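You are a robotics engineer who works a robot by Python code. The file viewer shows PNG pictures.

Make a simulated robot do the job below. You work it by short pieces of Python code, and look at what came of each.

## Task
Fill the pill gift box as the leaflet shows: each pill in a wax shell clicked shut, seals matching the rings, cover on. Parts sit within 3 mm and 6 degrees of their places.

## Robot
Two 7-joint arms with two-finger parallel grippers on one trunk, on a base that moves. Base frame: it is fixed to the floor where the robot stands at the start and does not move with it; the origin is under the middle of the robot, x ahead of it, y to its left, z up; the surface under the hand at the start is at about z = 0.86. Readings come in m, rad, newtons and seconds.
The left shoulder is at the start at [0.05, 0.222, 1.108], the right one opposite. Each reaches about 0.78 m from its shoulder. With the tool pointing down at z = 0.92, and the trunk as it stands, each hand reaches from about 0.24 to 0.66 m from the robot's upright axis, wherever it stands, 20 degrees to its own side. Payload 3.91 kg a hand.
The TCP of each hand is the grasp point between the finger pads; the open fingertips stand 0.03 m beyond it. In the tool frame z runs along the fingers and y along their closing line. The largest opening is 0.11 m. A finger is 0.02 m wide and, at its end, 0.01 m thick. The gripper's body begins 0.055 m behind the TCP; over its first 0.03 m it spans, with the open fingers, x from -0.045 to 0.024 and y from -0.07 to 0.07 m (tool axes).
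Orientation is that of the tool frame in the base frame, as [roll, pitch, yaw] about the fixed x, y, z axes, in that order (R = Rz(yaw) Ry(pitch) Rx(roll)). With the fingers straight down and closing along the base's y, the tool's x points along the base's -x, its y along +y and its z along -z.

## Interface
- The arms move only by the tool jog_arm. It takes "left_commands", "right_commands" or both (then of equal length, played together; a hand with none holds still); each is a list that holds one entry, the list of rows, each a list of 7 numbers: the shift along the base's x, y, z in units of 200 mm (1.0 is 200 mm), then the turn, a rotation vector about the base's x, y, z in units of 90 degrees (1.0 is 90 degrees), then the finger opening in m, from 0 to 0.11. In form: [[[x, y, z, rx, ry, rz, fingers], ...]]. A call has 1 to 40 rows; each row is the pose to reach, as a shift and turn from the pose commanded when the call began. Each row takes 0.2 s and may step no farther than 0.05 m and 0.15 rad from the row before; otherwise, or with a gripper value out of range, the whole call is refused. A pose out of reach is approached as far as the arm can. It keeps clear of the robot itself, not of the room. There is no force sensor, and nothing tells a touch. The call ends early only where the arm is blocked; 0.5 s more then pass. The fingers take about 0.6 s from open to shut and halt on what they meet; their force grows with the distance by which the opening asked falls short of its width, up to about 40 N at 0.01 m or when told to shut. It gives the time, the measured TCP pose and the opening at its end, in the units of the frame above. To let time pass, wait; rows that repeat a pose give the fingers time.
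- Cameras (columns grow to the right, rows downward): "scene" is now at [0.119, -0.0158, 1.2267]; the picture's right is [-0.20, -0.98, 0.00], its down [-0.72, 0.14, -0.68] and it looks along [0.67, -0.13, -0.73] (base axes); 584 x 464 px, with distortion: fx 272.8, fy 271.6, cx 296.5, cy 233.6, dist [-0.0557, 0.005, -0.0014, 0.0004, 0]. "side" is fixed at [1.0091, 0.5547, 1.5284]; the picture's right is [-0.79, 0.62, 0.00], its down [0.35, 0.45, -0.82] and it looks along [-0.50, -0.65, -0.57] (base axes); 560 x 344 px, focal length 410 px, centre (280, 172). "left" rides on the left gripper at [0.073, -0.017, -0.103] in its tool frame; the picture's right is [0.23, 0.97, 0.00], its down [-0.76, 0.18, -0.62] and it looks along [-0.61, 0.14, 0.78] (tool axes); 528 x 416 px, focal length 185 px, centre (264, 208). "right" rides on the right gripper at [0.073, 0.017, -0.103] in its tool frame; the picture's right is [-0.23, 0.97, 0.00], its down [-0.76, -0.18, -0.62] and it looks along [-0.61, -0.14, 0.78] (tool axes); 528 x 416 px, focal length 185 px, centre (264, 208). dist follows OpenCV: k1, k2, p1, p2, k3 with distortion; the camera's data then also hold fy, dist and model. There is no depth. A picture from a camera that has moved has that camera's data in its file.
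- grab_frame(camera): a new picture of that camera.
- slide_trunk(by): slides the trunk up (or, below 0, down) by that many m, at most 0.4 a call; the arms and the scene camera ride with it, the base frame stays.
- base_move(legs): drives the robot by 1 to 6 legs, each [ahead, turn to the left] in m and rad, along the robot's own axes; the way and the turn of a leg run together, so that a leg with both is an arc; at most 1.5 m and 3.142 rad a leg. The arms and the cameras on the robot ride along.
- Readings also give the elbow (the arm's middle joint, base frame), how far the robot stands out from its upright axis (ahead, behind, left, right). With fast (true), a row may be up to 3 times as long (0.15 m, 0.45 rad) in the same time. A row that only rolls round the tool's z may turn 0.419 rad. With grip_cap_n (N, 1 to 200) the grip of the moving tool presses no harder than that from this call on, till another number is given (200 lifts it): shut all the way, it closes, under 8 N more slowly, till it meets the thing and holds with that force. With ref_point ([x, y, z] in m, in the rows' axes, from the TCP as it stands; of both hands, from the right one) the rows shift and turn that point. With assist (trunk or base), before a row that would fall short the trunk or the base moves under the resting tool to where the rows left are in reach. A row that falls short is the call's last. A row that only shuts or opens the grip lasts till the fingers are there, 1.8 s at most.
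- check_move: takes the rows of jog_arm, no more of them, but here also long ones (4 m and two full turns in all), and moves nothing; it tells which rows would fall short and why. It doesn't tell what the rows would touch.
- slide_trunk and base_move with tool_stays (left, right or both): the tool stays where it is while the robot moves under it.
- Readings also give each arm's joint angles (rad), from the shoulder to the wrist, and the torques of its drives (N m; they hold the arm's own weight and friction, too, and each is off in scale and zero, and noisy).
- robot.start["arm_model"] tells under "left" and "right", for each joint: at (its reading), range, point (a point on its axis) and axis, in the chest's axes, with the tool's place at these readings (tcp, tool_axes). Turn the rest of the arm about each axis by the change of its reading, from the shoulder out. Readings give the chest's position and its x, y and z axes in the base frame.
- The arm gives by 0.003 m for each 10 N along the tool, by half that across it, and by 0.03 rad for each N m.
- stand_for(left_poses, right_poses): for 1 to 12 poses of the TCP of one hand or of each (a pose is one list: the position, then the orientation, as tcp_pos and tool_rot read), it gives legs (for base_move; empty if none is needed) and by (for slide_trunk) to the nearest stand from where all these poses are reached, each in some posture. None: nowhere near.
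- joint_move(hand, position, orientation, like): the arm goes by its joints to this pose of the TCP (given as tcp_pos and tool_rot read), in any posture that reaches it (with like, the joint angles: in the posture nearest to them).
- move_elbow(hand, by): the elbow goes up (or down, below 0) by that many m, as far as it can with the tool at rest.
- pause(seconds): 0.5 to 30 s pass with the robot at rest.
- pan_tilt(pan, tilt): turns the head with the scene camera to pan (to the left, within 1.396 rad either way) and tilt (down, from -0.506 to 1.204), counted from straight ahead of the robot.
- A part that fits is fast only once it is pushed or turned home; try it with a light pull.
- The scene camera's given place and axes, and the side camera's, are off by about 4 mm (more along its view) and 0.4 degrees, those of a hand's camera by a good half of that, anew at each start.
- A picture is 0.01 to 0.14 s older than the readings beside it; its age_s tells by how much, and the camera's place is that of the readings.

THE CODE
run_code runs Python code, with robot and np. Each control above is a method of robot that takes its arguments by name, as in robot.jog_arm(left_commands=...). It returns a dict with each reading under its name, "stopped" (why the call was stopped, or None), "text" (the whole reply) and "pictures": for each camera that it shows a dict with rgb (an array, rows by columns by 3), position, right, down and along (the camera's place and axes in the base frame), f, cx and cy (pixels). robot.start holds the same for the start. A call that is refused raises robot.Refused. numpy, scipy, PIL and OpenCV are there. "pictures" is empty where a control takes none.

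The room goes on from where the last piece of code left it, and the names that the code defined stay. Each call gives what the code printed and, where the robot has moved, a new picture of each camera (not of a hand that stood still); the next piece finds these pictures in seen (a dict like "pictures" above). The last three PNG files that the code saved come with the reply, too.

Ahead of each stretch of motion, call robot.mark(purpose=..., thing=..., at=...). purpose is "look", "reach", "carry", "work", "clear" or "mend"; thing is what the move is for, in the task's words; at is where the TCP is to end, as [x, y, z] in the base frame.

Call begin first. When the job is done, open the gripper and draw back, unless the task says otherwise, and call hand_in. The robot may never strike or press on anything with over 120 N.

Request:
begin()

```text
The code runs in /workdir/runs/start0.
clock: 0.0
left_tcp_pos: [0.4556, 0.042, 1.1752]
left_tool_rot: [-3.142, -0.001, -3.14]
left_width: 0.11
left_joint angles: [2.063, 0.206, -1.442, 1.157, -1.196, 1.958, -2.082]
left_joint torques: [11.82, 1.49, 5.24, -3.09, -0.18, 0.06, 0.23]
left_elbow: [0.3082, 0.2642, 1.2507]
right_tcp_pos: [0.3585, -0.2978, 1.2116]
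right_tool_rot: [-3.141, 0.0, -3.141]
right_width: 0.11
right_joint angles: [-0.248, 2.327, 0.749, 1.621, -0.787, 1.84, -2.59]
right_joint torques: [7.54, 5.24, 4.3, -4.06, 0.04, 0.06, 0.04]
right_elbow: [0.1183, -0.4288, 1.3147]
trunk travel left (down, up): [-0.35, 0.132]
robot x, y, heading: [-0.0015, 0.0029, -0.006]
stands out: [0.501, 0.293, 0.33, 0.503]
chest position: [-0.0003, 0.0001, 1.1075]
chest axes: [[1.0, 0.0, 0.0], [0.0, 1.0, 0.0], [0.0, 0.0, 1.0]]
head pan, tilt: [-0.197, 0.82]
at 0 s; pictures: scene, right, left, side
```

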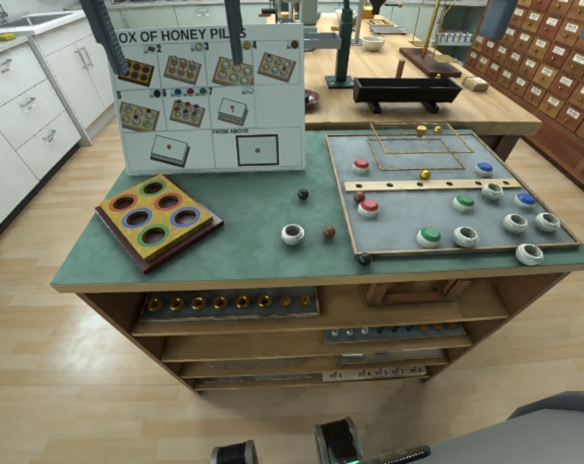

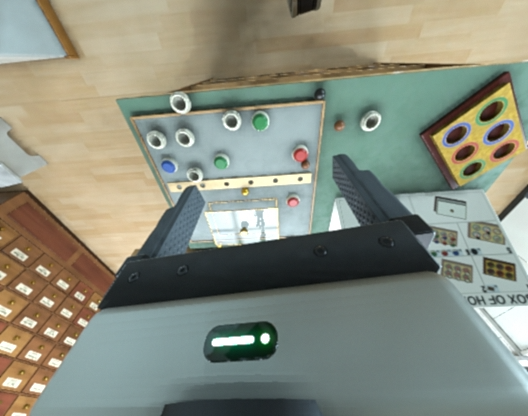

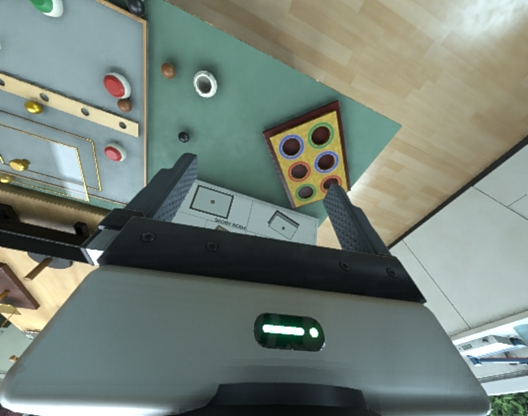

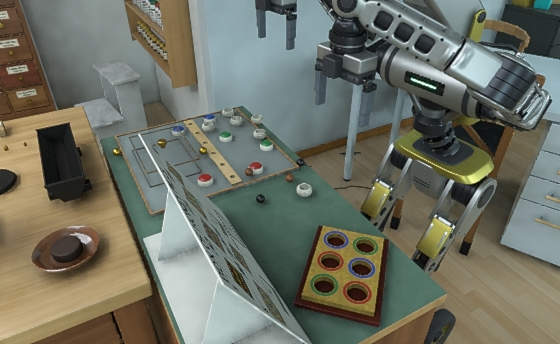

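```python
from PIL import Image
import cv2, os
def crop(img, box, s, name):
    im = Image.fromarray(img).crop(box)
    im = im.resize((int(im.width*s), int(im.height*s)), Image.LANCZOS)
    im.save(name)
P = robot.start['pictures']
for k,v in P.items():
    print(k, {a:(b if a!='rgb' else b.shape) for a,b in v.items()})
print(robot.start.keys())
print(robot.start['arm_model'])
crop(P['scene']['rgb'], (100,15,320,185), 6, 'a.png')
crop(P['scene']['rgb'], (270,110,584,280), 4.5, 'b.png')
crop(P['side']['rgb'], (100,90,400,344), 4.5, 'c.png')
```

```text
scene {'position': array([ 0.119 , -0.0158,  1.2267]), 'right': array([-0.1957, -0.9807,  0.    ]), 'down': array([-0.7177,  0.1432, -0.6815]), 'along': array([ 0.6683, -0.1334, -0.7318]), 'f': 272.8, 'cx': 296.5, 'cy': 233.6, 'fy': 271.6, 'dist': array([-0.0557,  0.005 , -0.0014,  0.0004,  0.    ]), 'model': 'radial', 'age_s': 0.091, 'rgb': (464, 584, 3)}
right {'position': array([ 0.2853, -0.2822,  1.316 ]), 'right': array([2.269e-01, 9.739e-01, 2.000e-04]), 'down': array([ 0.7621, -0.1776,  0.6225]), 'along': array([ 0.6063, -0.1411, -0.7825]), 'f': 184.6, 'cx': 264.0, 'cy': 208.0, 'age_s': 0.096, 'rgb': (416, 528, 3)}
left {'position': array([0.3817, 0.0263, 1.2782]), 'right': array([-2.285e-01,  9.735e-01, -3.000e-04]), 'down': array([0.761 , 0.1787, 0.6237]), 'along': array([ 0.6072,  0.1424, -0.7817]), 'f': 184.6, 'cx': 264.0, 'cy': 208.0, 'age_s': 0.095, 'rgb': (416, 528, 3)}
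side {'position': array([1.0091, 0.5547, 1.5284]), 'right': array([-0.7883,  0.6153,  0.    ]), 'down': array([ 0.3527,  0.4518, -0.8194]), 'along': array([-0.5042, -0.6459, -0.5732]), 'f': 410.3, 'cx': 280.0, 'cy': 172.0, 'age_s': 0.091, 'rgb': (344, 560, 3)}
dict_keys(['stopped', 'text', 'clock', 'left_tcp_pos', 'left_tool_rot', 'left_width', 'left_joint angles', 'left_joint torques', 'left_elbow', 'right_tcp_pos', 'right_tool_rot', 'right_width', 'right_joint angles', 'right_joint torques', 'right_elbow', 'trunk travel left (down, up)', 'robot x, y, heading', 'stands out', 'chest position', 'chest axes', 'head pan, tilt', 'pictures', 'arm_model'])
{'left': {'at': [2.0635, 0.2056, -1.44129, 1.15733, -1.1952, 1.95774, -2.08183], 'range': [[-1.15192, 2.96706], [-0.40143, 2.56563], [-2.56563, 2.56563], [0.03491, 2.51327], [-2.86234, 2.86234], [-2.00713, 2.00713], [-3.00197, 3.00197]], 'point': [[0.05, 0.1578, 0.0], [0.05, 0.2222, 0.0], [0.127, 0.2405, 0.0413], [0.309, 0.2636, 0.142], [0.3657, 0.2007, 0.1836], [0.4546, 0.0427, 0.2576], [0.4546, 0.0427, 0.2026]], 'axis': [[0.0, -1.0, 0.0], [-0.473, 0.0, 0.8811], [-0.8625, -0.2041, -0.463], [0.4923, -0.1264, -0.8612], [-0.4539, 0.8069, -0.3779], [0.8715, 0.4904, 0.0002], [-0.0004, 0.0004, 1.0]], 'slides': [False, False, False, False, False, False, False], 'tcp': [0.4547, 0.0426, 0.0676], 'tool_axes': [[-1.0, -0.0014, -0.0004], [-0.0014, 1.0, -0.0004], [0.0004, -0.0004, -1.0]]}, 'right': {'at': [-0.24784, 2.3274, 0.74927, 1.62176, -0.78767, 1.8401, -2.59077], 'range': [[-1.15192, 2.96706], [-0.40143, 2.56563], [-2.56563, 2.56563], [0.03491, 2.51327], [-2.86234, 2.86234], [-2.00713, 2.00713], [-3.00197, 3.00197]], 'point': [[0.05, -0.1578, 0.0], [0.05, -0.2222, 0.0], [0.065, -0.2872, 0.0594], [0.1167, -0.4293, 0.204], [0.1967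, -0.3969, 0.2422], [0.3576, -0.2982, 0.2943], [0.3576, -0.2982, 0.2393]], 'axis': [[0.0, -1.0, 0.0], [-0.9695, 0.0, 0.2452], [0.1683, -0.7272, 0.6654], [-0.5297, 0.5026, 0.6832], [0.8216, 0.504, 0.2663], [-0.5229, 0.8524, 0.0002], [0.0001, 0.0003, -1.0]], 'slides': [False, False, False, False, False, False, False], 'tcp': [0.3576, -0.2981, 0.1043], 'tool_axes': [[-1.0, 0.0005, -0.0001], [0.0005, 1.0, 0.0003], [0.0001, 0.0003, -1.0]]}}
at 0 s; pictures: a.png, b.png, c.png
```

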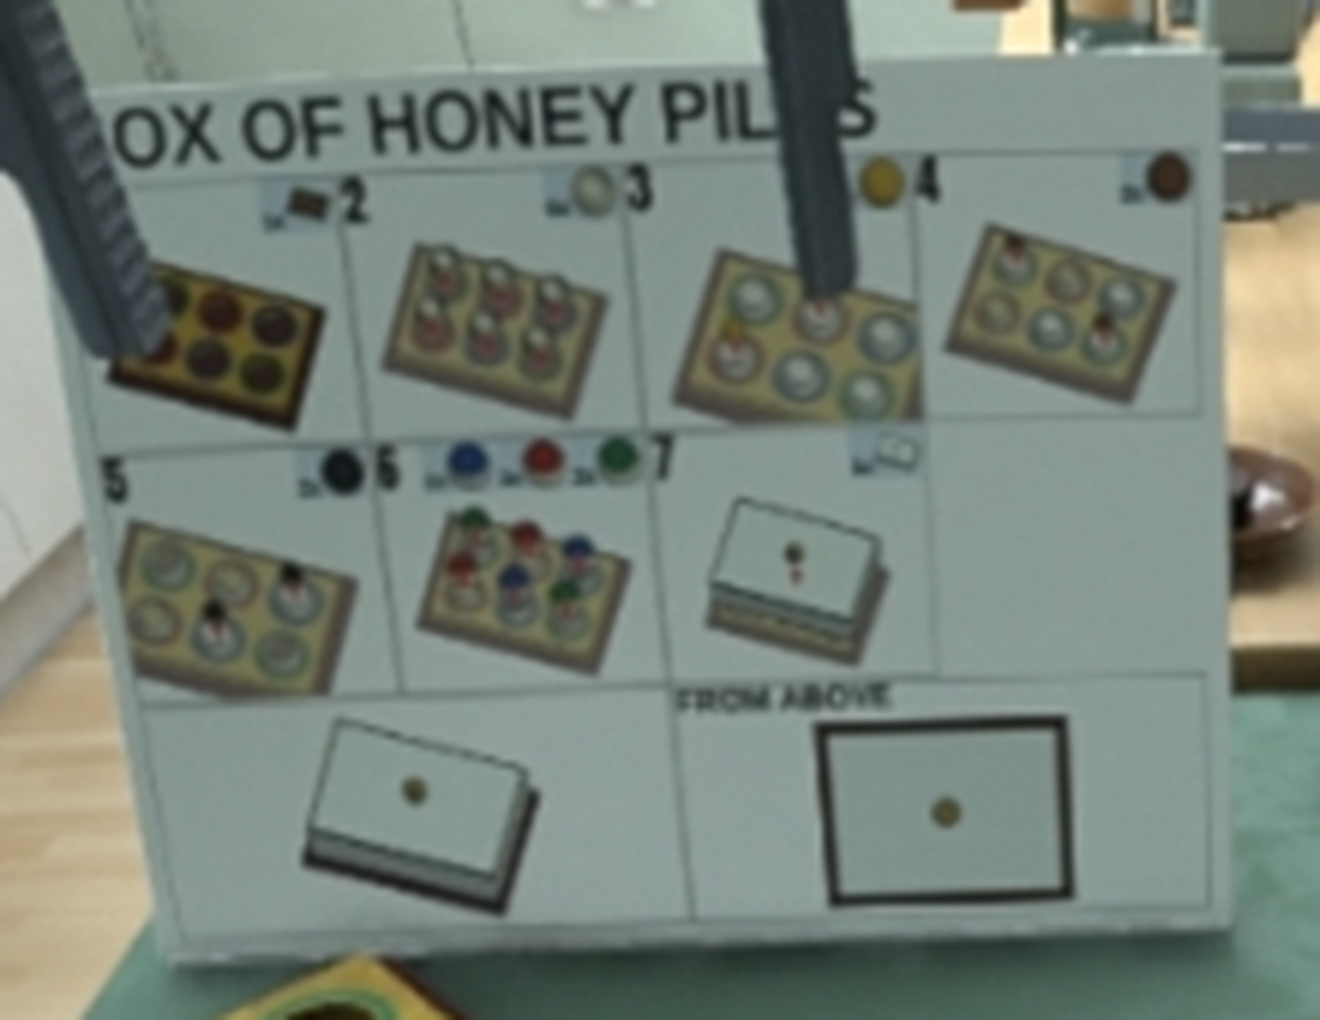

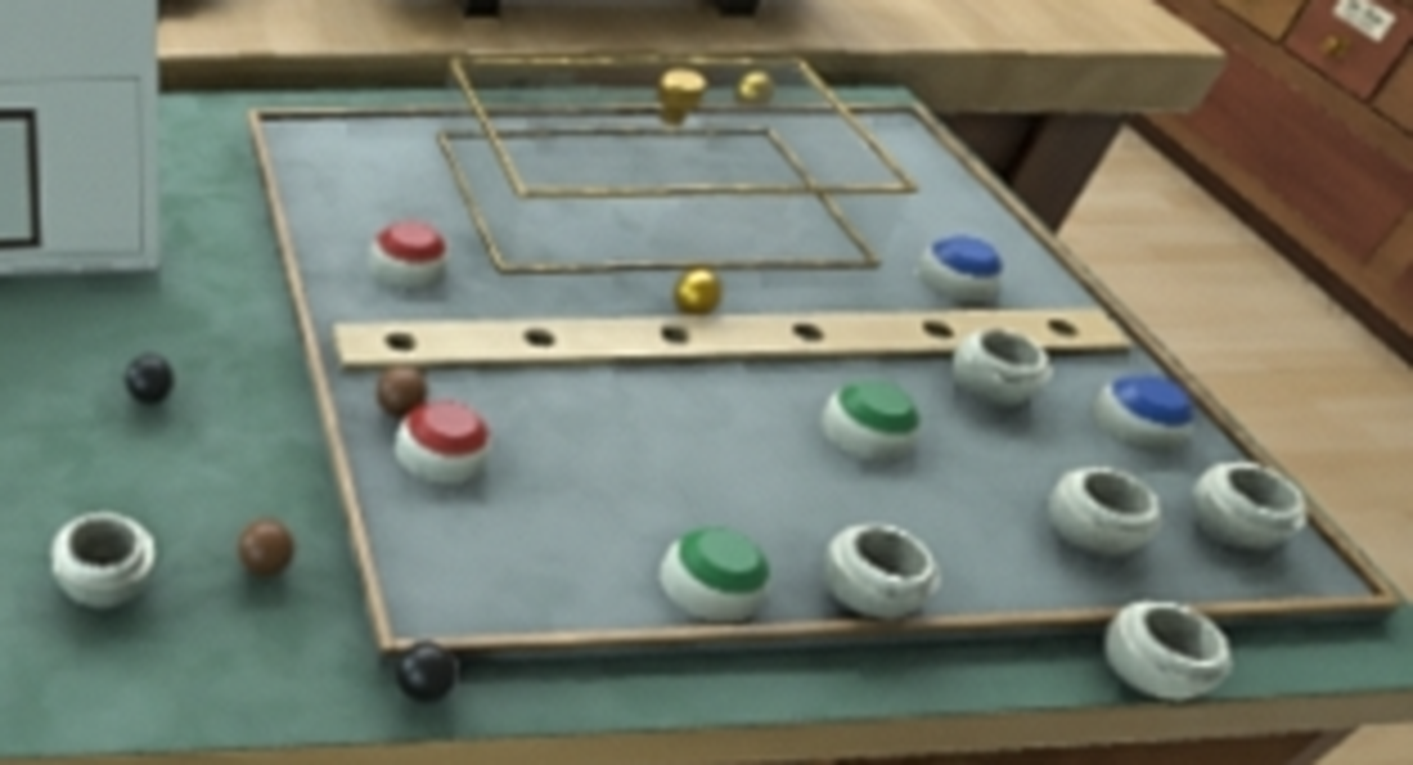

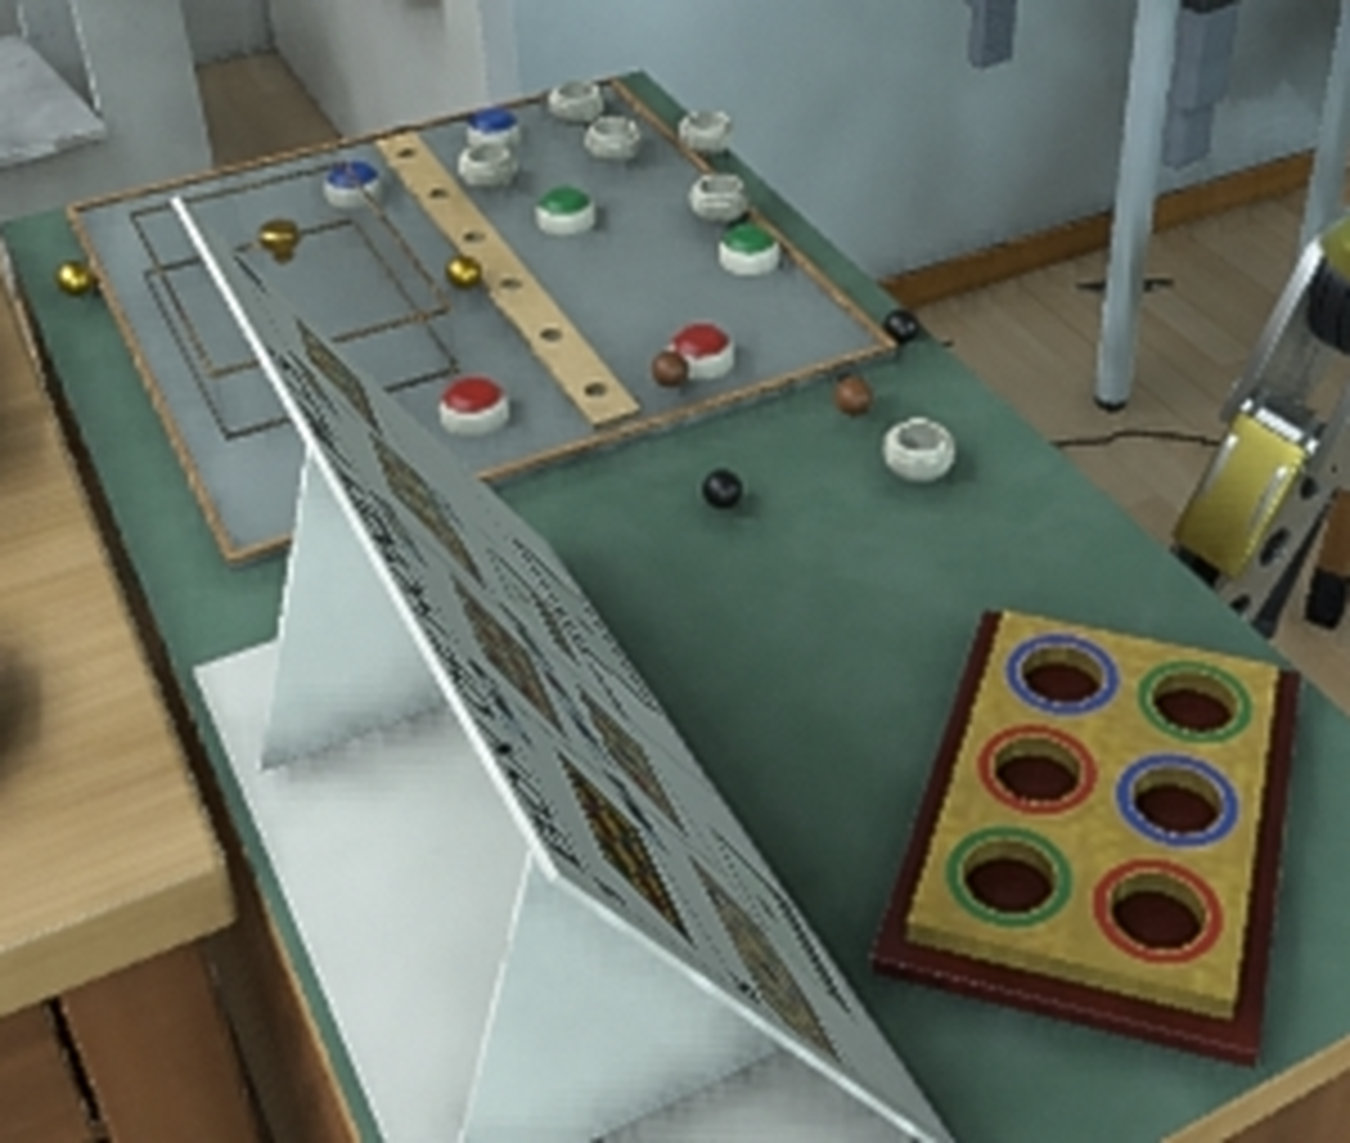

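```python
from scipy.spatial.transform import Rotation as Rot
from scipy.optimize import least_squares
def camR(c): return np.array([c['right'],c['down'],c['along']],float)
def ray(c,uv):
    u,v=uv
    fy=c.get('fy',c['f'])
    if 'dist' in c and c['dist'] is not None:
        K=np.array([[c['f'],0,c['cx']],[0,fy,c['cy']],[0,0,1]])
        p=cv2.undistortPoints(np.array([[[u,v]]],float),K,np.array(c['dist'],float))[0,0]
    else: p=((u-c['cx'])/c['f'],(v-c['cy'])/fy)
    d=camR(c).T@np.array([p[0],p[1],1.0]); return np.array(c['position'],float), d/np.linalg.norm(d)
def proj(c,X):
    X=np.atleast_2d(X).astype(float)
    Y=(X-np.array(c['position']))@camR(c).T
    x=Y[:,0]/Y[:,2]; y=Y[:,1]/Y[:,2]
    fy=c.get('fy',c['f'])
    if 'dist' in c and c['dist'] is not None:
        k1,k2,p1,p2,k3=c['dist']; r2=x*x+y*y; k=1+k1*r2+k2*r2**2+k3*r2**3
        x,y=x*k+2*p1*x*y+p2*(r2+2*x*x), y*k+p1*(r2+2*y*y)+2*p2*x*y
    return np.stack([c['f']*x+c['cx'],fy*y+c['cy']],1)
def onz(c,uv,z):
    o,d=ray(c,uv); return o+d*(z-o[2])/d[2]
def tri(obs):
    A=np.zeros((3,3));b=np.zeros(3)
    for c,uv in obs:
        o,d=ray(c,uv); M=np.eye(3)-np.outer(d,d); A+=M;b+=M@o
    X=np.linalg.solve(A,b)
    return X,[np.round(proj(c,X)[0]-np.array(uv),1) for c,uv in obs]
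np.set_printoptions(precision=4,suppress=True,linewidth=160)
S=P['scene'];D=P['side'];L=P['left'];Rr=P['right']
def sb(x,y): return (270+x/4.5-0.5,110+y/4.5-0.5)
def sc(x,y): return (100+x/4.5-0.5,90+y/4.5-0.5)
pts={'black1':((149,378),(722,489)),'brown1':((266,547),(853,395)),'black2':((427,671),(900,325)),'brown2':((401,390),(670,369)),
'gold1':((698,291),(463,271)),'gold2':((755,87),(75,277)),'knob':((683,85),(279,236)),
'red1':((411,238),(472,394)),'red2':((449,423),(700,338)),'green1':((880,402),(566,199)),'green2':((718,555),(749,237)),'blue1':((967,252),(353,173)),'blue2':((1150,395),(493,120)),
'sh1':((104,541),(919,436)),'sh2':((888,552),(719,184)),'sh3':((1008,350),(487,155)),'sh4':((1112,492),(612,129)),'sh5':((1258,488),(577,92)),'sh6':((1176,629),(706,122)),
'trayFL':((386,648),(893,346)),'trayFR':((1395,600),(616,80)),'trayBL':((254,115),(233,557)),'trayBR':((912,104),(72,209))}
for k,(a,b) in pts.items():
    X,e=tri([(S,sb(*a)),(D,sc(*b))]); print(k,X,e)
crop(P['right']['rgb'], (110,70,400,260), 5, 'a.png')
crop(P['left']['rgb'], (0,0,370,250), 4, 'b.png')
crop(P['scene']['rgb'], (80,160,240,290), 8, 'c.png')
```

```text
black1 [ 0.5479 -0.1158  0.8771] [array([ 0.8, -0.9]), array([0.7, 0.7])]
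brown1 [ 0.4341 -0.1386  0.8787] [array([ 1.2, -1.2]), array([0.8, 0.8])]
black2 [ 0.3631 -0.1787  0.879 ] [array([ 1.4, -1.4]), array([0.8, 0.8])]
brown2 [ 0.5103 -0.2218  0.8842] [array([ 1.1, -1.2]), array([0.7, 0.9])]
gold1 [ 0.5559 -0.3942  0.8852] [array([ 1.6, -1.7]), array([0.8, 1.4])]
gold2 [ 0.7577 -0.5505  0.8813] [array([ 1.2, -1.4]), array([0.6, 1.4])]
knob [ 0.6622 -0.4259  0.9371] [array([ 1. , -1.2]), array([0.5, 1.1])]
red1 [ 0.6207 -0.2675  0.888 ] [array([ 1. , -1.2]), array([0.7, 1.1])]
red2 [ 0.4805 -0.2318  0.8889] [array([ 1.3, -1.4]), array([0.8, 1. ])]
green1 [ 0.457  -0.4261  0.8903] [array([ 1.8, -1.7]), array([0.7, 1.3])]
green2 [ 0.3871 -0.3061  0.8905] [array([ 2.2, -2.1]), array([1. , 1.4])]
blue1 [ 0.5571 -0.5491  0.8902] [array([ 1.9, -1.9]), array([0.7, 1.6])]
blue2 [ 0.4386 -0.5581  0.8904] [array([ 2.5, -2.1]), array([0.7, 1.6])]
sh1 [ 0.4387 -0.0741  0.8894] [array([ 0.8, -0.7]), array([0.6, 0.4])]
sh2 [ 0.3693 -0.3656  0.8983] [array([ 2.4, -2.2]), array([0.9, 1.4])]
sh3 [ 0.4738 -0.5043  0.8962] [array([ 2.1, -2. ]), array([0.7, 1.5])]
sh4 [ 0.382  -0.4827  0.8964] [array([ 2.5, -2.1]), array([0.7, 1.5])]
sh5 [ 0.3712 -0.5481  0.8969] [array([ 2.8, -2.2]), array([0.6, 1.6])]
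sh6 [ 0.3161 -0.4575  0.892 ] [array([ 2.6, -2. ]), array([0.7, 1.3])]
trayFL [ 0.3781 -0.1685  0.8754] [array([ 1., -1.]), array([0.6, 0.6])]
trayFR [ 0.3169 -0.5803  0.8789] [array([ 2.7, -1.9]), array([0.5, 1.3])]
trayBL [ 0.7882 -0.2328  0.8737] [array([ 0.7, -1. ]), array([0.7, 1.1])]
trayBR [ 0.7266 -0.6446  0.8785] [array([ 1.3, -1.4]), array([0.6, 1.4])]
at 0 s; pictures: a.png, b.png, c.png
```

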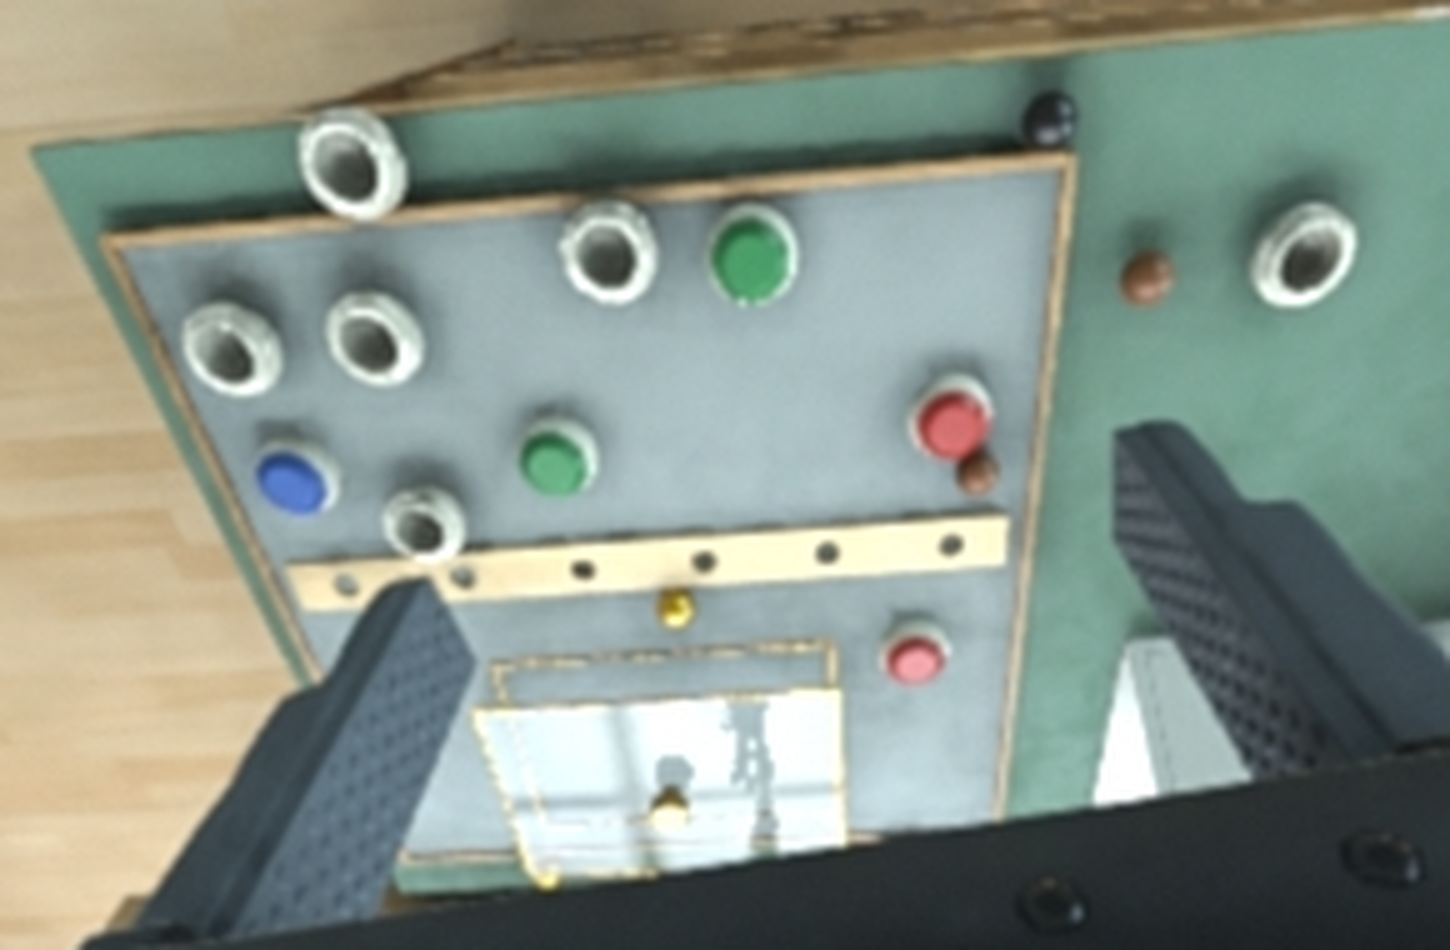

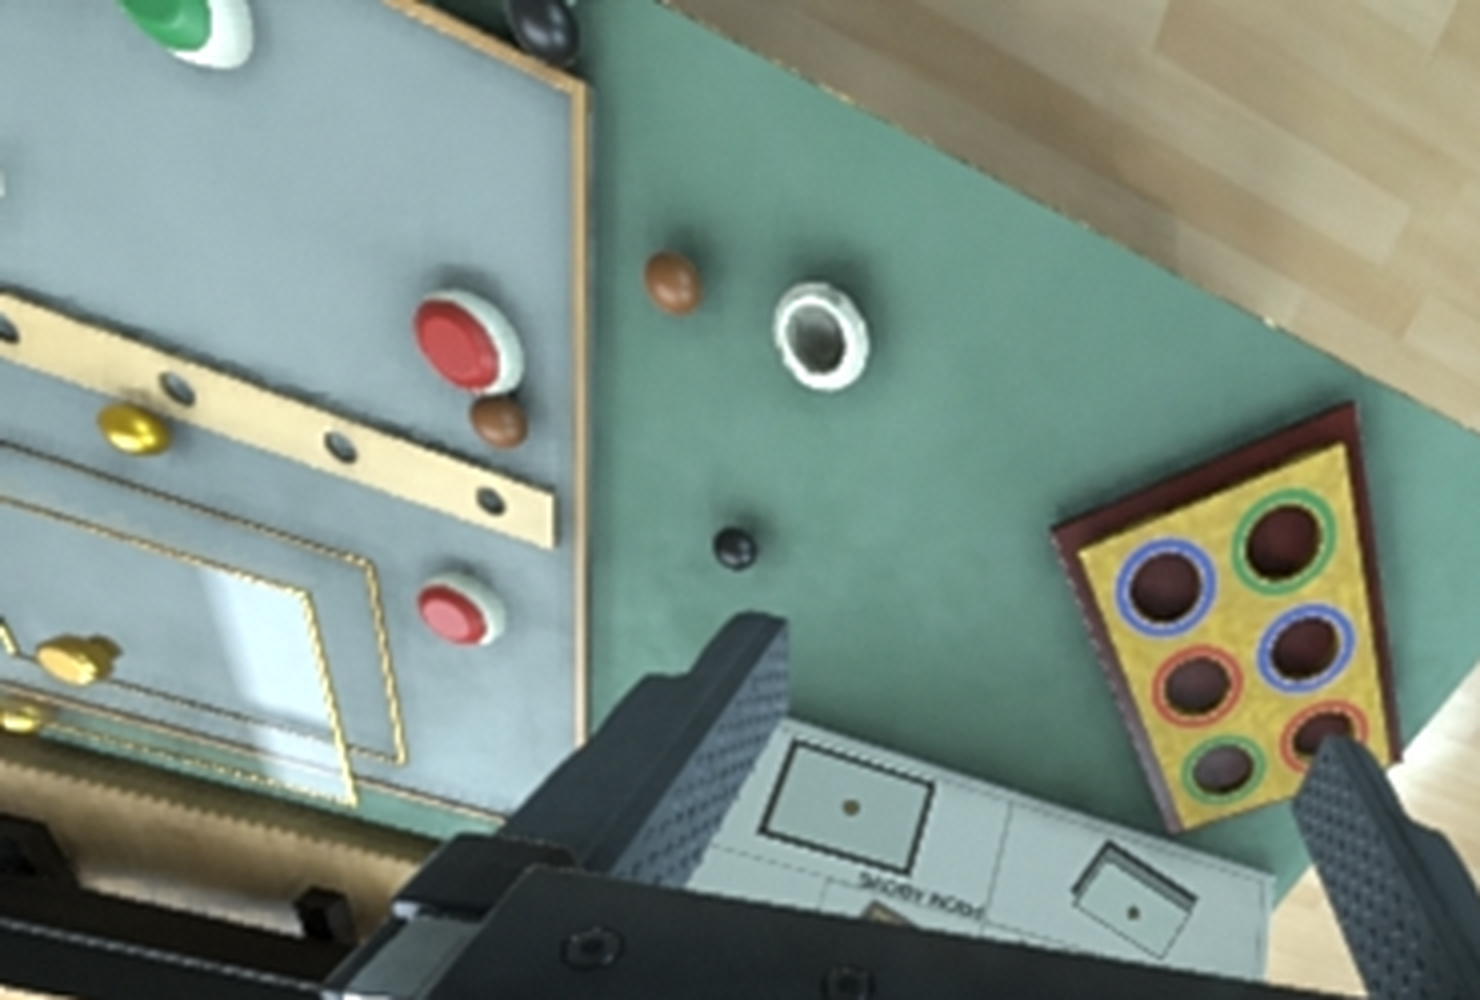

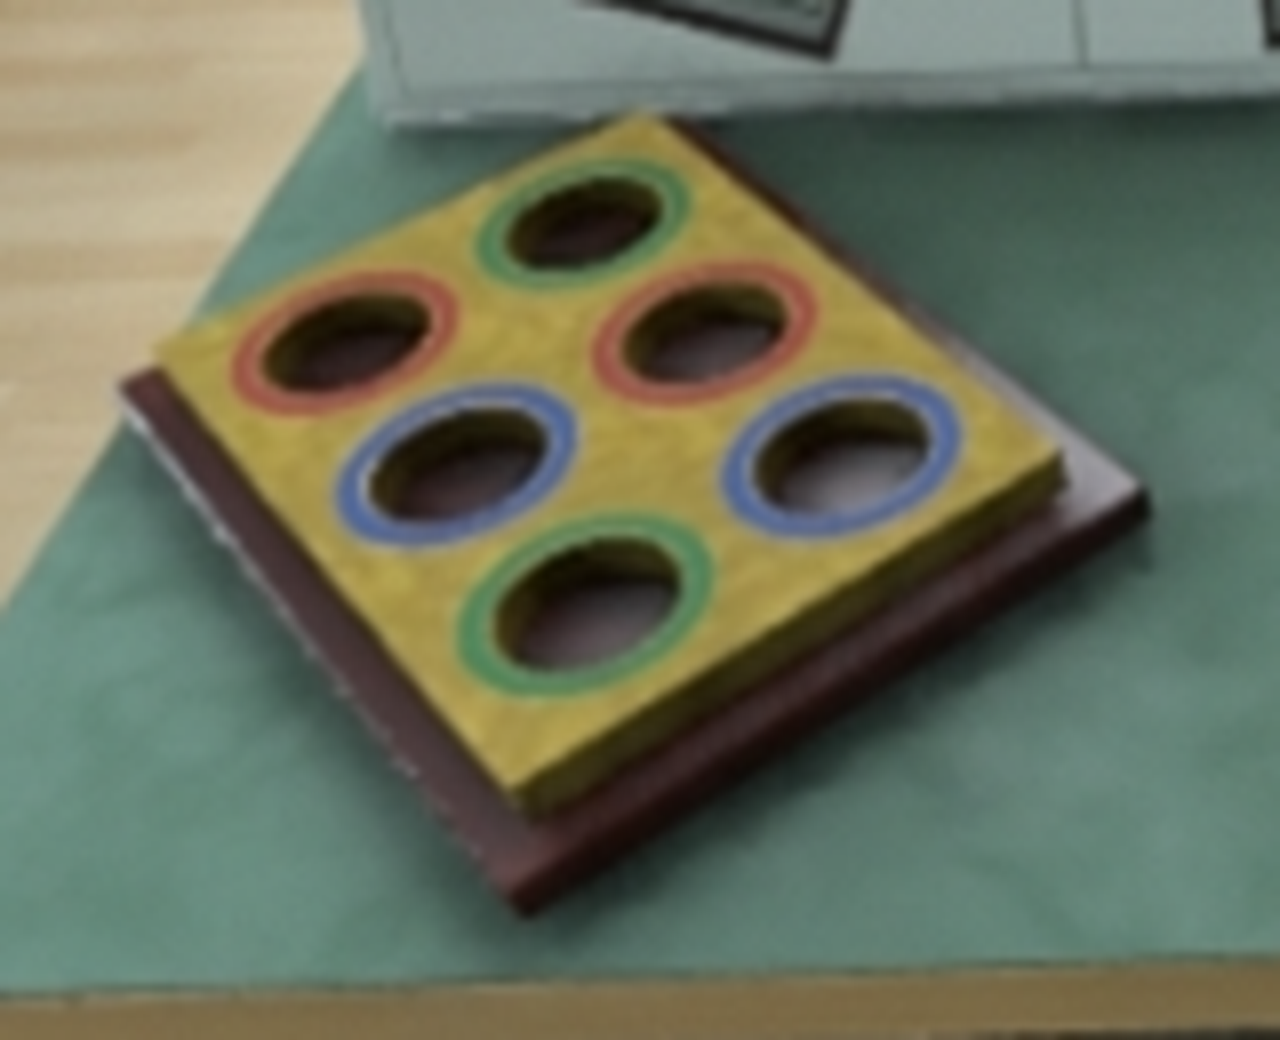

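```python
def sb(x,y): return (270+x/4.5,110+y/4.5)
def sc(x,y): return (100+x/4.5,90+y/4.5)
def rb(x,y): return (110+x/5,70+y/5)
def lb(x,y): return (x/4,y/4)
def sx(x,y): return (80+x/8,160+y/8)
obs={k:{'S':sb(*a),'D':sc(*b)} for k,(a,b) in pts.items()}
for k,v in {'brown1':(1147,278),'black2':(1050,118),'brown2':(977,472),'gold1':(676,609),'red1':(914,660),'red2':(951,427),'green1':(552,464),'green2':(749,262),'blue2':(290,485),
  'sh1':(1310,260),'sh2':(606,262),'sh3':(419,533),'sh4':(369,346),'sh5':(225,356),'sh6':(346,172),'trayFL':(1070,160),'trayFR':(108,240)}.items(): obs[k]['R']=rb(*v)
for k,v in {'black1':(735,548),'brown1':(673,283),'brown2':(499,421),'gold1':(134,429),'red1':(447,616),'red2':(451,345),'sh1':(817,342),'trayFL':(583,88),'knob':(68,661)}.items(): obs[k]['L']=lb(*v)
obs['gA']={'S':sx(583,224),'D':sc(1009,876),'L':lb(1222,769)}
obs['rA']={'S':sx(705,333),'D':sc(1037,769),'L':lb(1197,686)}
obs['bA']={'S':sx(842,456),'D':sc(1062,674),'L':lb(1165,587)}
obs['rB']={'S':sx(346,343),'D':sc(1158,911)}
obs['bB']={'S':sx(457,465),'D':sc(1177,800),'L':lb(1305,647)}
obs['gB']={'S':sx(586,604),'D':sc(1194,701),'L':lb(1283,541)}
obs['y1']={'S':sx(1060,449),'D':sc(1003,612),'L':lb(1078,552)}
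obs['y2']={'S':sx(513,792),'D':sc(1279,664),'L':lb(1343,443)}
obs['y3']={'S':sx(153,351),'D':sc(1236,1001)}
obs['y4']={'S':sx(645,108),'D':sc(907,925),'L':lb(1180,831)}
obs['p1']={'S':sx(1143,486),'D':sc(985,613),'L':lb(1052,528)}
obs['p2']={'S':sx(512,885),'D':sc(1299,673),'L':lb(1355,404)}
obs['p3']={'S':sx(118,385),'D':sc(1258,1049)}
for i,(a,b,r,l) in enumerate([((400,341),(595,389),(951,545),(490,501)),((539,337),(551,334),(827,553),(340,447)),((674,334),(511,284),(704,562),(177,388)),((807,331),(474,236),(583,569),None),((937,329),(438,193),(463,577),None),((1062,327),(405,152),(346,584),None)]):
    obs['h%d'%i]={'S':sb(*a),'D':sc(*b),'R':rb(*r)}
    if l: obs['h%d'%i]['L']=lb(*l)
obs['cvTFL']={'S':sb(521,191),'L':lb(305,594),'R':rb(840,691)}
obs['cvTFR']={'S':sb(914,187),'D':sc(343,162),'R':rb(476,711)}
obs['cvTBL']={'S':sb(455,62),'L':lb(355,803),'D':sc(211,376)}
obs['cvTBR']={'S':sb(800,60),'D':sc(132,215)}
obs['cvBFL']={'S':sb(501,268),'L':lb(369,564),'R':rb(832,645),'D':sc(457,369)}
obs['cvBFR']={'S':sb(876,263),'R':rb(494,665),'D':sc(354,221)}
obs['cvBBL']={'S':sb(441,134),'L':lb(403,763),'D':sc(228,437)}
obs['cvBBR']={'S':sb(771,130),'D':sc(146,274)}
cams0={'S':S,'D':D,'L':L,'R':Rr}
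def adj(c,p):
    c=dict(c); Rm=Rot.from_rotvec(p[3:]).as_matrix()
    c['position']=np.array(c['position'])+p[:3]
    for k in('right','down','along'): c[k]=Rm@np.array(c[k])
    return c
keys=list(obs); X0=np.array([tri([(cams0[c],uv) for c,uv in obs[k].items()])[0] for k in keys])
sig={'S':(.003,.005),'D':(.003,.005),'L':(.0018,.003),'R':(.0018,.003)}
def res(p):
    cs={c:adj(cams0[c],p[6*i:6*i+6]) for i,c in enumerate(cams0)}
    X=p[24:].reshape(-1,3); r=[]
    for k,x in zip(keys,X):
        for c,uv in obs[k].items(): r+=list((proj(cs[c],x)[0]-uv)/0.35)
    for i,c in enumerate(cams0): r+=list(p[6*i:6*i+3]/sig[c][0])+list(p[6*i+3:6*i+6]/sig[c][1])
    return np.array(r)
o=least_squares(res,np.r_[np.zeros(24),X0.ravel()],loss='soft_l1',x_scale=0.001)
print(o.x[:24].reshape(4,6), np.std(o.fun))
cams={c:adj(cams0[c],o.x[6*i:6*i+6]) for i,c in enumerate(cams0)}
W=dict(zip(keys,o.x[24:].reshape(-1,3)))
for k in keys: print(k,W[k],[np.round(proj(cams[c],W[k])[0]-uv,1).tolist() for c,uv in obs[k].items()])
```

```text
[[-0.0043  0.0007  0.0036  0.0014  0.0054 -0.002 ]
 [ 0.0005  0.0008 -0.0031  0.0031 -0.0056  0.0011]
 [ 0.001  -0.0019  0.0018 -0.0004 -0.0012  0.0015]
 [-0.0002  0.0009 -0.0019 -0.0007 -0.0007 -0.0007]] 0.6222028995810928
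black1 [ 0.551  -0.1171  0.8668] [[0.0, 0.0], [0.0, 0.0], [-0.0, 0.0]]
brown1 [ 0.4365 -0.1403  0.8669] [[-0.1, -0.2], [0.1, 0.2], [-0.1, -0.1], [-0.1, -0.0]]
black2 [ 0.3631 -0.1814  0.8668] [[-0.2, -0.0], [0.5, -0.1], [-0.5, 0.1]]
brown2 [ 0.5122 -0.2252  0.8731] [[-0.1, 0.2], [0.0, -0.1], [0.0, 0.1], [-0.1, 0.1]]
gold1 [ 0.5571 -0.4004  0.8736] [[-0.1, 0.0], [0.2, 0.2], [-0.1, -0.0], [-0.1, 0.1]]
gold2 [ 0.7603 -0.5591  0.8697] [[0.0, -0.0], [0.0, 0.0]]
knob [ 0.6639 -0.4323  0.9281] [[-0.0, 0.0], [-0.2, -0.7], [0.1, -0.1]]
red1 [ 0.6228 -0.2725  0.8774] [[0.5, 0.2], [-0.1, -0.3], [0.2, 0.4], [0.4, -0.1]]
red2 [ 0.4822 -0.2361  0.8777] [[0.2, -0.1], [-0.1, -0.2], [-0.0, -0.1], [0.2, 0.0]]
green1 [ 0.4568 -0.4344  0.878 ] [[0.1, 0.2], [-0.0, -0.2], [0.2, 0.2]]
green2 [ 0.387  -0.3136  0.8767] [[0.7, -0.0], [0.0, 0.4], [0.6, 0.1]]
blue1 [ 0.5577 -0.5582  0.8782] [[0.0, -0.1], [0.0, 0.1]]
blue2 [ 0.4374 -0.5693  0.8773] [[0.3, 0.1], [-0.0, 0.0], [0.5, 0.2]]
sh1 [ 0.442  -0.074   0.8783] [[-0.4, -0.1], [-0.0, 0.2], [-0.0, 0.2], [-0.2, -0.4]]
sh2 [ 0.3694 -0.374   0.8847] [[0.1, -0.3], [-0.3, 0.3], [0.1, -0.7]]
sh3 [ 0.4741 -0.5141  0.8838] [[0.1, -0.1], [-0.2, 0.0], [0.2, -0.2]]
sh4 [ 0.3806 -0.4929  0.8833] [[0.1, 0.1], [-0.1, -0.1], [0.2, 0.1]]
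sh5 [ 0.3693 -0.5598  0.8838] [[0.1, 0.1], [-0.1, -0.2], [0.2, 0.0]]
sh6 [ 0.3141 -0.4696  0.8777] [[0.1, 0.1], [-0.5, -0.2], [0.2, -0.0]]
trayFL [ 0.3798 -0.1719  0.8625] [[-0.2, -0.0], [-0.3, -0.0], [-0.1, -0.9], [-0.1, 0.1]]
trayFR [ 0.3143 -0.5929  0.8655] [[-0.6, -0.0], [-0.3, -0.5], [-0.3, -0.3]]
trayBL [ 0.7919 -0.2361  0.8638] [[0.1, -0.1], [0.1, 0.1]]
trayBR [ 0.7286 -0.655   0.8664] [[-0.0, 0.0], [-0.0, -0.0]]
gA [0.618  0.1911 0.8806] [[0.3, -0.0], [0.1, 0.0], [0.3, 0.1]]
rA [0.5655 0.1538 0.8805] [[0.1, -0.0], [0.1, 0.0], [-0.0, 0.0]]
bA [0.513  0.1163 0.8803] [[0.2, -0.0], [0.1, 0.0], [0.1, 0.1]]
rB [0.5807 0.244  0.8806] [[0.1, -0.1], [0.1, 0.0]]
bB [0.5281 0.2065 0.8804] [[0.3, 0.0], [0.2, -0.0], [0.1, 0.3]]
gB [0.4755 0.169  0.8805] [[0.3, 0.0], [0.3, -0.0], [0.1, 0.2]]
y1 [0.5055 0.0657 0.8801] [[0.3, -0.1], [0.0, 0.0], [0.3, 0.0]]
y2 [0.4246 0.1772 0.8802] [[-0.3, -0.2], [-0.1, 0.2], [-0.2, -0.4]]
y3 [0.5885 0.2941 0.88  ] [[-0.1, 0.1], [-0.1, -0.0]]
y4 [0.6703 0.1829 0.8806] [[-0.0, -0.1], [-0.4, -0.0], [1.1, -0.6]]
p1 [0.5022 0.0497 0.8666] [[-0.0, 0.5], [0.1, -0.2], [-0.1, 0.7]]
p2 [0.4097 0.1799 0.8678] [[-0.2, 0.1], [-0.0, -0.1], [-0.3, 0.1]]
p3 [0.5915 0.3099 0.8685] [[-0.3, 0.2], [-0.4, -0.0]]
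h0 [ 0.5556 -0.2423  0.8666] [[0.1, -0.1], [0.1, 0.2], [-0.0, 0.0], [-0.0, -0.0]]
h1 [ 0.5452 -0.3101  0.8667] [[-0.0, -0.0], [0.2, 0.1], [-0.1, 0.1], [-0.0, 0.0]]
h2 [ 0.5349 -0.3778  0.8665] [[0.2, -0.0], [0.1, -0.0], [-0.0, -0.0], [0.1, 0.1]]
h3 [ 0.5243 -0.4452  0.8668] [[0.1, -0.0], [0.2, 0.2], [-0.0, 0.2]]
h4 [ 0.5144 -0.5139  0.866 ] [[0.0, -0.0], [0.3, 0.2], [-0.1, 0.2]]
h5 [ 0.5039 -0.5814  0.8661] [[-0.0, -0.0], [0.6, 0.4], [-0.3, 0.4]]
cvTFL [ 0.608  -0.3174  0.9094] [[-0.3, -0.1], [-0.0, -0.0], [-0.3, -0.2]]
cvTFR [ 0.5771 -0.5232  0.9086] [[-0.0, -0.0], [0.2, 0.2], [-0.2, 0.2]]
cvTBL [ 0.7512 -0.341   0.9075] [[-0.4, -0.0], [-0.3, -0.1], [-0.0, 0.1]]
cvTBR [ 0.7179 -0.5473  0.9081] [[-0.1, 0.1], [-0.1, -0.2]]
cvBFL [ 0.6091 -0.3188  0.8629] [[-0.0, -0.0], [-0.1, 0.0], [0.0, -0.3], [-0.1, 0.0]]
cvBFR [ 0.5772 -0.5235  0.8625] [[-0.1, -0.1], [-0.1, -0.2], [-0.1, -0.1]]
cvBBL [ 0.7498 -0.3408  0.863 ] [[-0.2, -0.1], [-0.1, -0.3], [-0.1, 0.0]]
cvBBR [ 0.7184 -0.5471  0.8625] [[-0.1, 0.1], [-0.1, -0.2]]
at 0 s; pictures: none, as the robot has not moved
```

```python
crop(D['rgb'], (300,0,560,344), 4, 'a.png')
crop(S['rgb'], (0,230,584,464), 2.6, 'b.png')
crop(D['rgb'], (0,90,200,344), 5, 'c.png')
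S1=cams['S'];D1=cams['D'];L1=cams['L'];R1=cams['R']
for uv in [(50,285),(300,275),(583,262),(122,172),(327,130),(470,128)]: print('table',onz(S1,uv,0.857))
print(onz(R1,rb(33,147),0.857), onz(D1,(448,294),0.857))
for uv in [(232,443),(338,420),(200,391),(430,381)]: print(uv,[onz(S1,uv,z) for z in (0,0.1,0.2,0.3,0.4)])
print(tri([(S1,(337,430)),(R1,(305,6))]))
def rpy(yaw): return [np.pi,0,np.pi+yaw]
def pose(p,yaw,z=None): return [float(p[0]),float(p[1]),float(p[2] if z is None else z)]+rpy(yaw)
tests={'all but gold2':[pose(W['rB'],0.6,0.92),pose(W['gA'],0.6,0.92),pose(W['sh5'],-0.6,0.9),pose(W['sh6'],-0.6,0.9),pose(W['blue1'],-0.6,0.9),pose(W['knob'],-0.15,0.95)],
'gold2':[pose(W['gold2'],-0.15,0.89)],
'gold2+rA':[pose(W['gold2'],-0.15,0.89),pose(W['rA'],0.6,0.92)],
'shells':[pose(W['rB'],0.6,0.92),pose(W['gA'],0.6,0.92),pose(W['sh5'],-0.6,0.9),pose(W['sh6'],-0.6,0.9),pose(W['sh3'],-0.6,0.9)]}
for k,v in tests.items():
    try:
        r=robot.stand_for(right_poses=v); print(k,r['text'])
    except Exception as e: print(k,e)
```

```text
table [0.4178 0.3397 0.857 ]
table [ 0.36   -0.0703  0.857 ]
table [ 0.2806 -0.5727  0.857 ]
table [0.7353 0.2925 0.857 ]
table [ 0.8362 -0.2506  0.857 ]
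table [ 0.7752 -0.6846  0.857 ]
[ 0.276  -0.6058  0.857 ] [0.4263 0.3458 0.857 ]
(232, 443) [array([0.2429, 0.2011, 0.    ]), array([0.2324, 0.1835, 0.1   ]), array([0.222 , 0.1659, 0.2   ]), array([0.2116, 0.1484, 0.3   ]), array([0.2012, 0.1308, 0.4   ])]
(338, 420) [array([ 0.2387, -0.2014,  0.    ]), array([ 0.2286, -0.1863,  0.1   ]), array([ 0.2185, -0.1711,  0.2   ]), array([ 0.2085, -0.156 ,  0.3   ]), array([ 0.1984, -0.1408,  0.4   ])]
(200, 391) [array([ 0.4445,  0.3197, -0.    ]), array([0.4177, 0.2925, 0.1   ]), array([0.3909, 0.2653, 0.2   ]), array([0.3641, 0.2381, 0.3   ]), array([0.3373, 0.2109, 0.4   ])]
(430, 381) [array([ 0.2908, -0.6182,  0.    ]), array([ 0.2765, -0.5692,  0.1   ]), array([ 0.2621, -0.5201,  0.2   ]), array([ 0.2478, -0.4711,  0.3   ]), array([ 0.2335, -0.4221,  0.4   ])]
(array([ 0.1774, -0.1238,  0.4445]), [array([-1.1, -1.3]), array([-0.7, -1.2])])
all but gold2 legs: [[0.0, -1.571], [0.075, 0.0], [0.0, 2.618]]
by: 0.0
gold2 legs: [[0.0, -1.272], [1.0201, 0.0], [0.0, 2.843]]
by: 0.0
gold2+rA legs: None
by: None
shells legs: [[0.0, 0.785], [0.1061, 0.0], [0.0, -0.262]]
by: 0.0
at 0 s; pictures: scene, side, a.png, b.png, c.png
```

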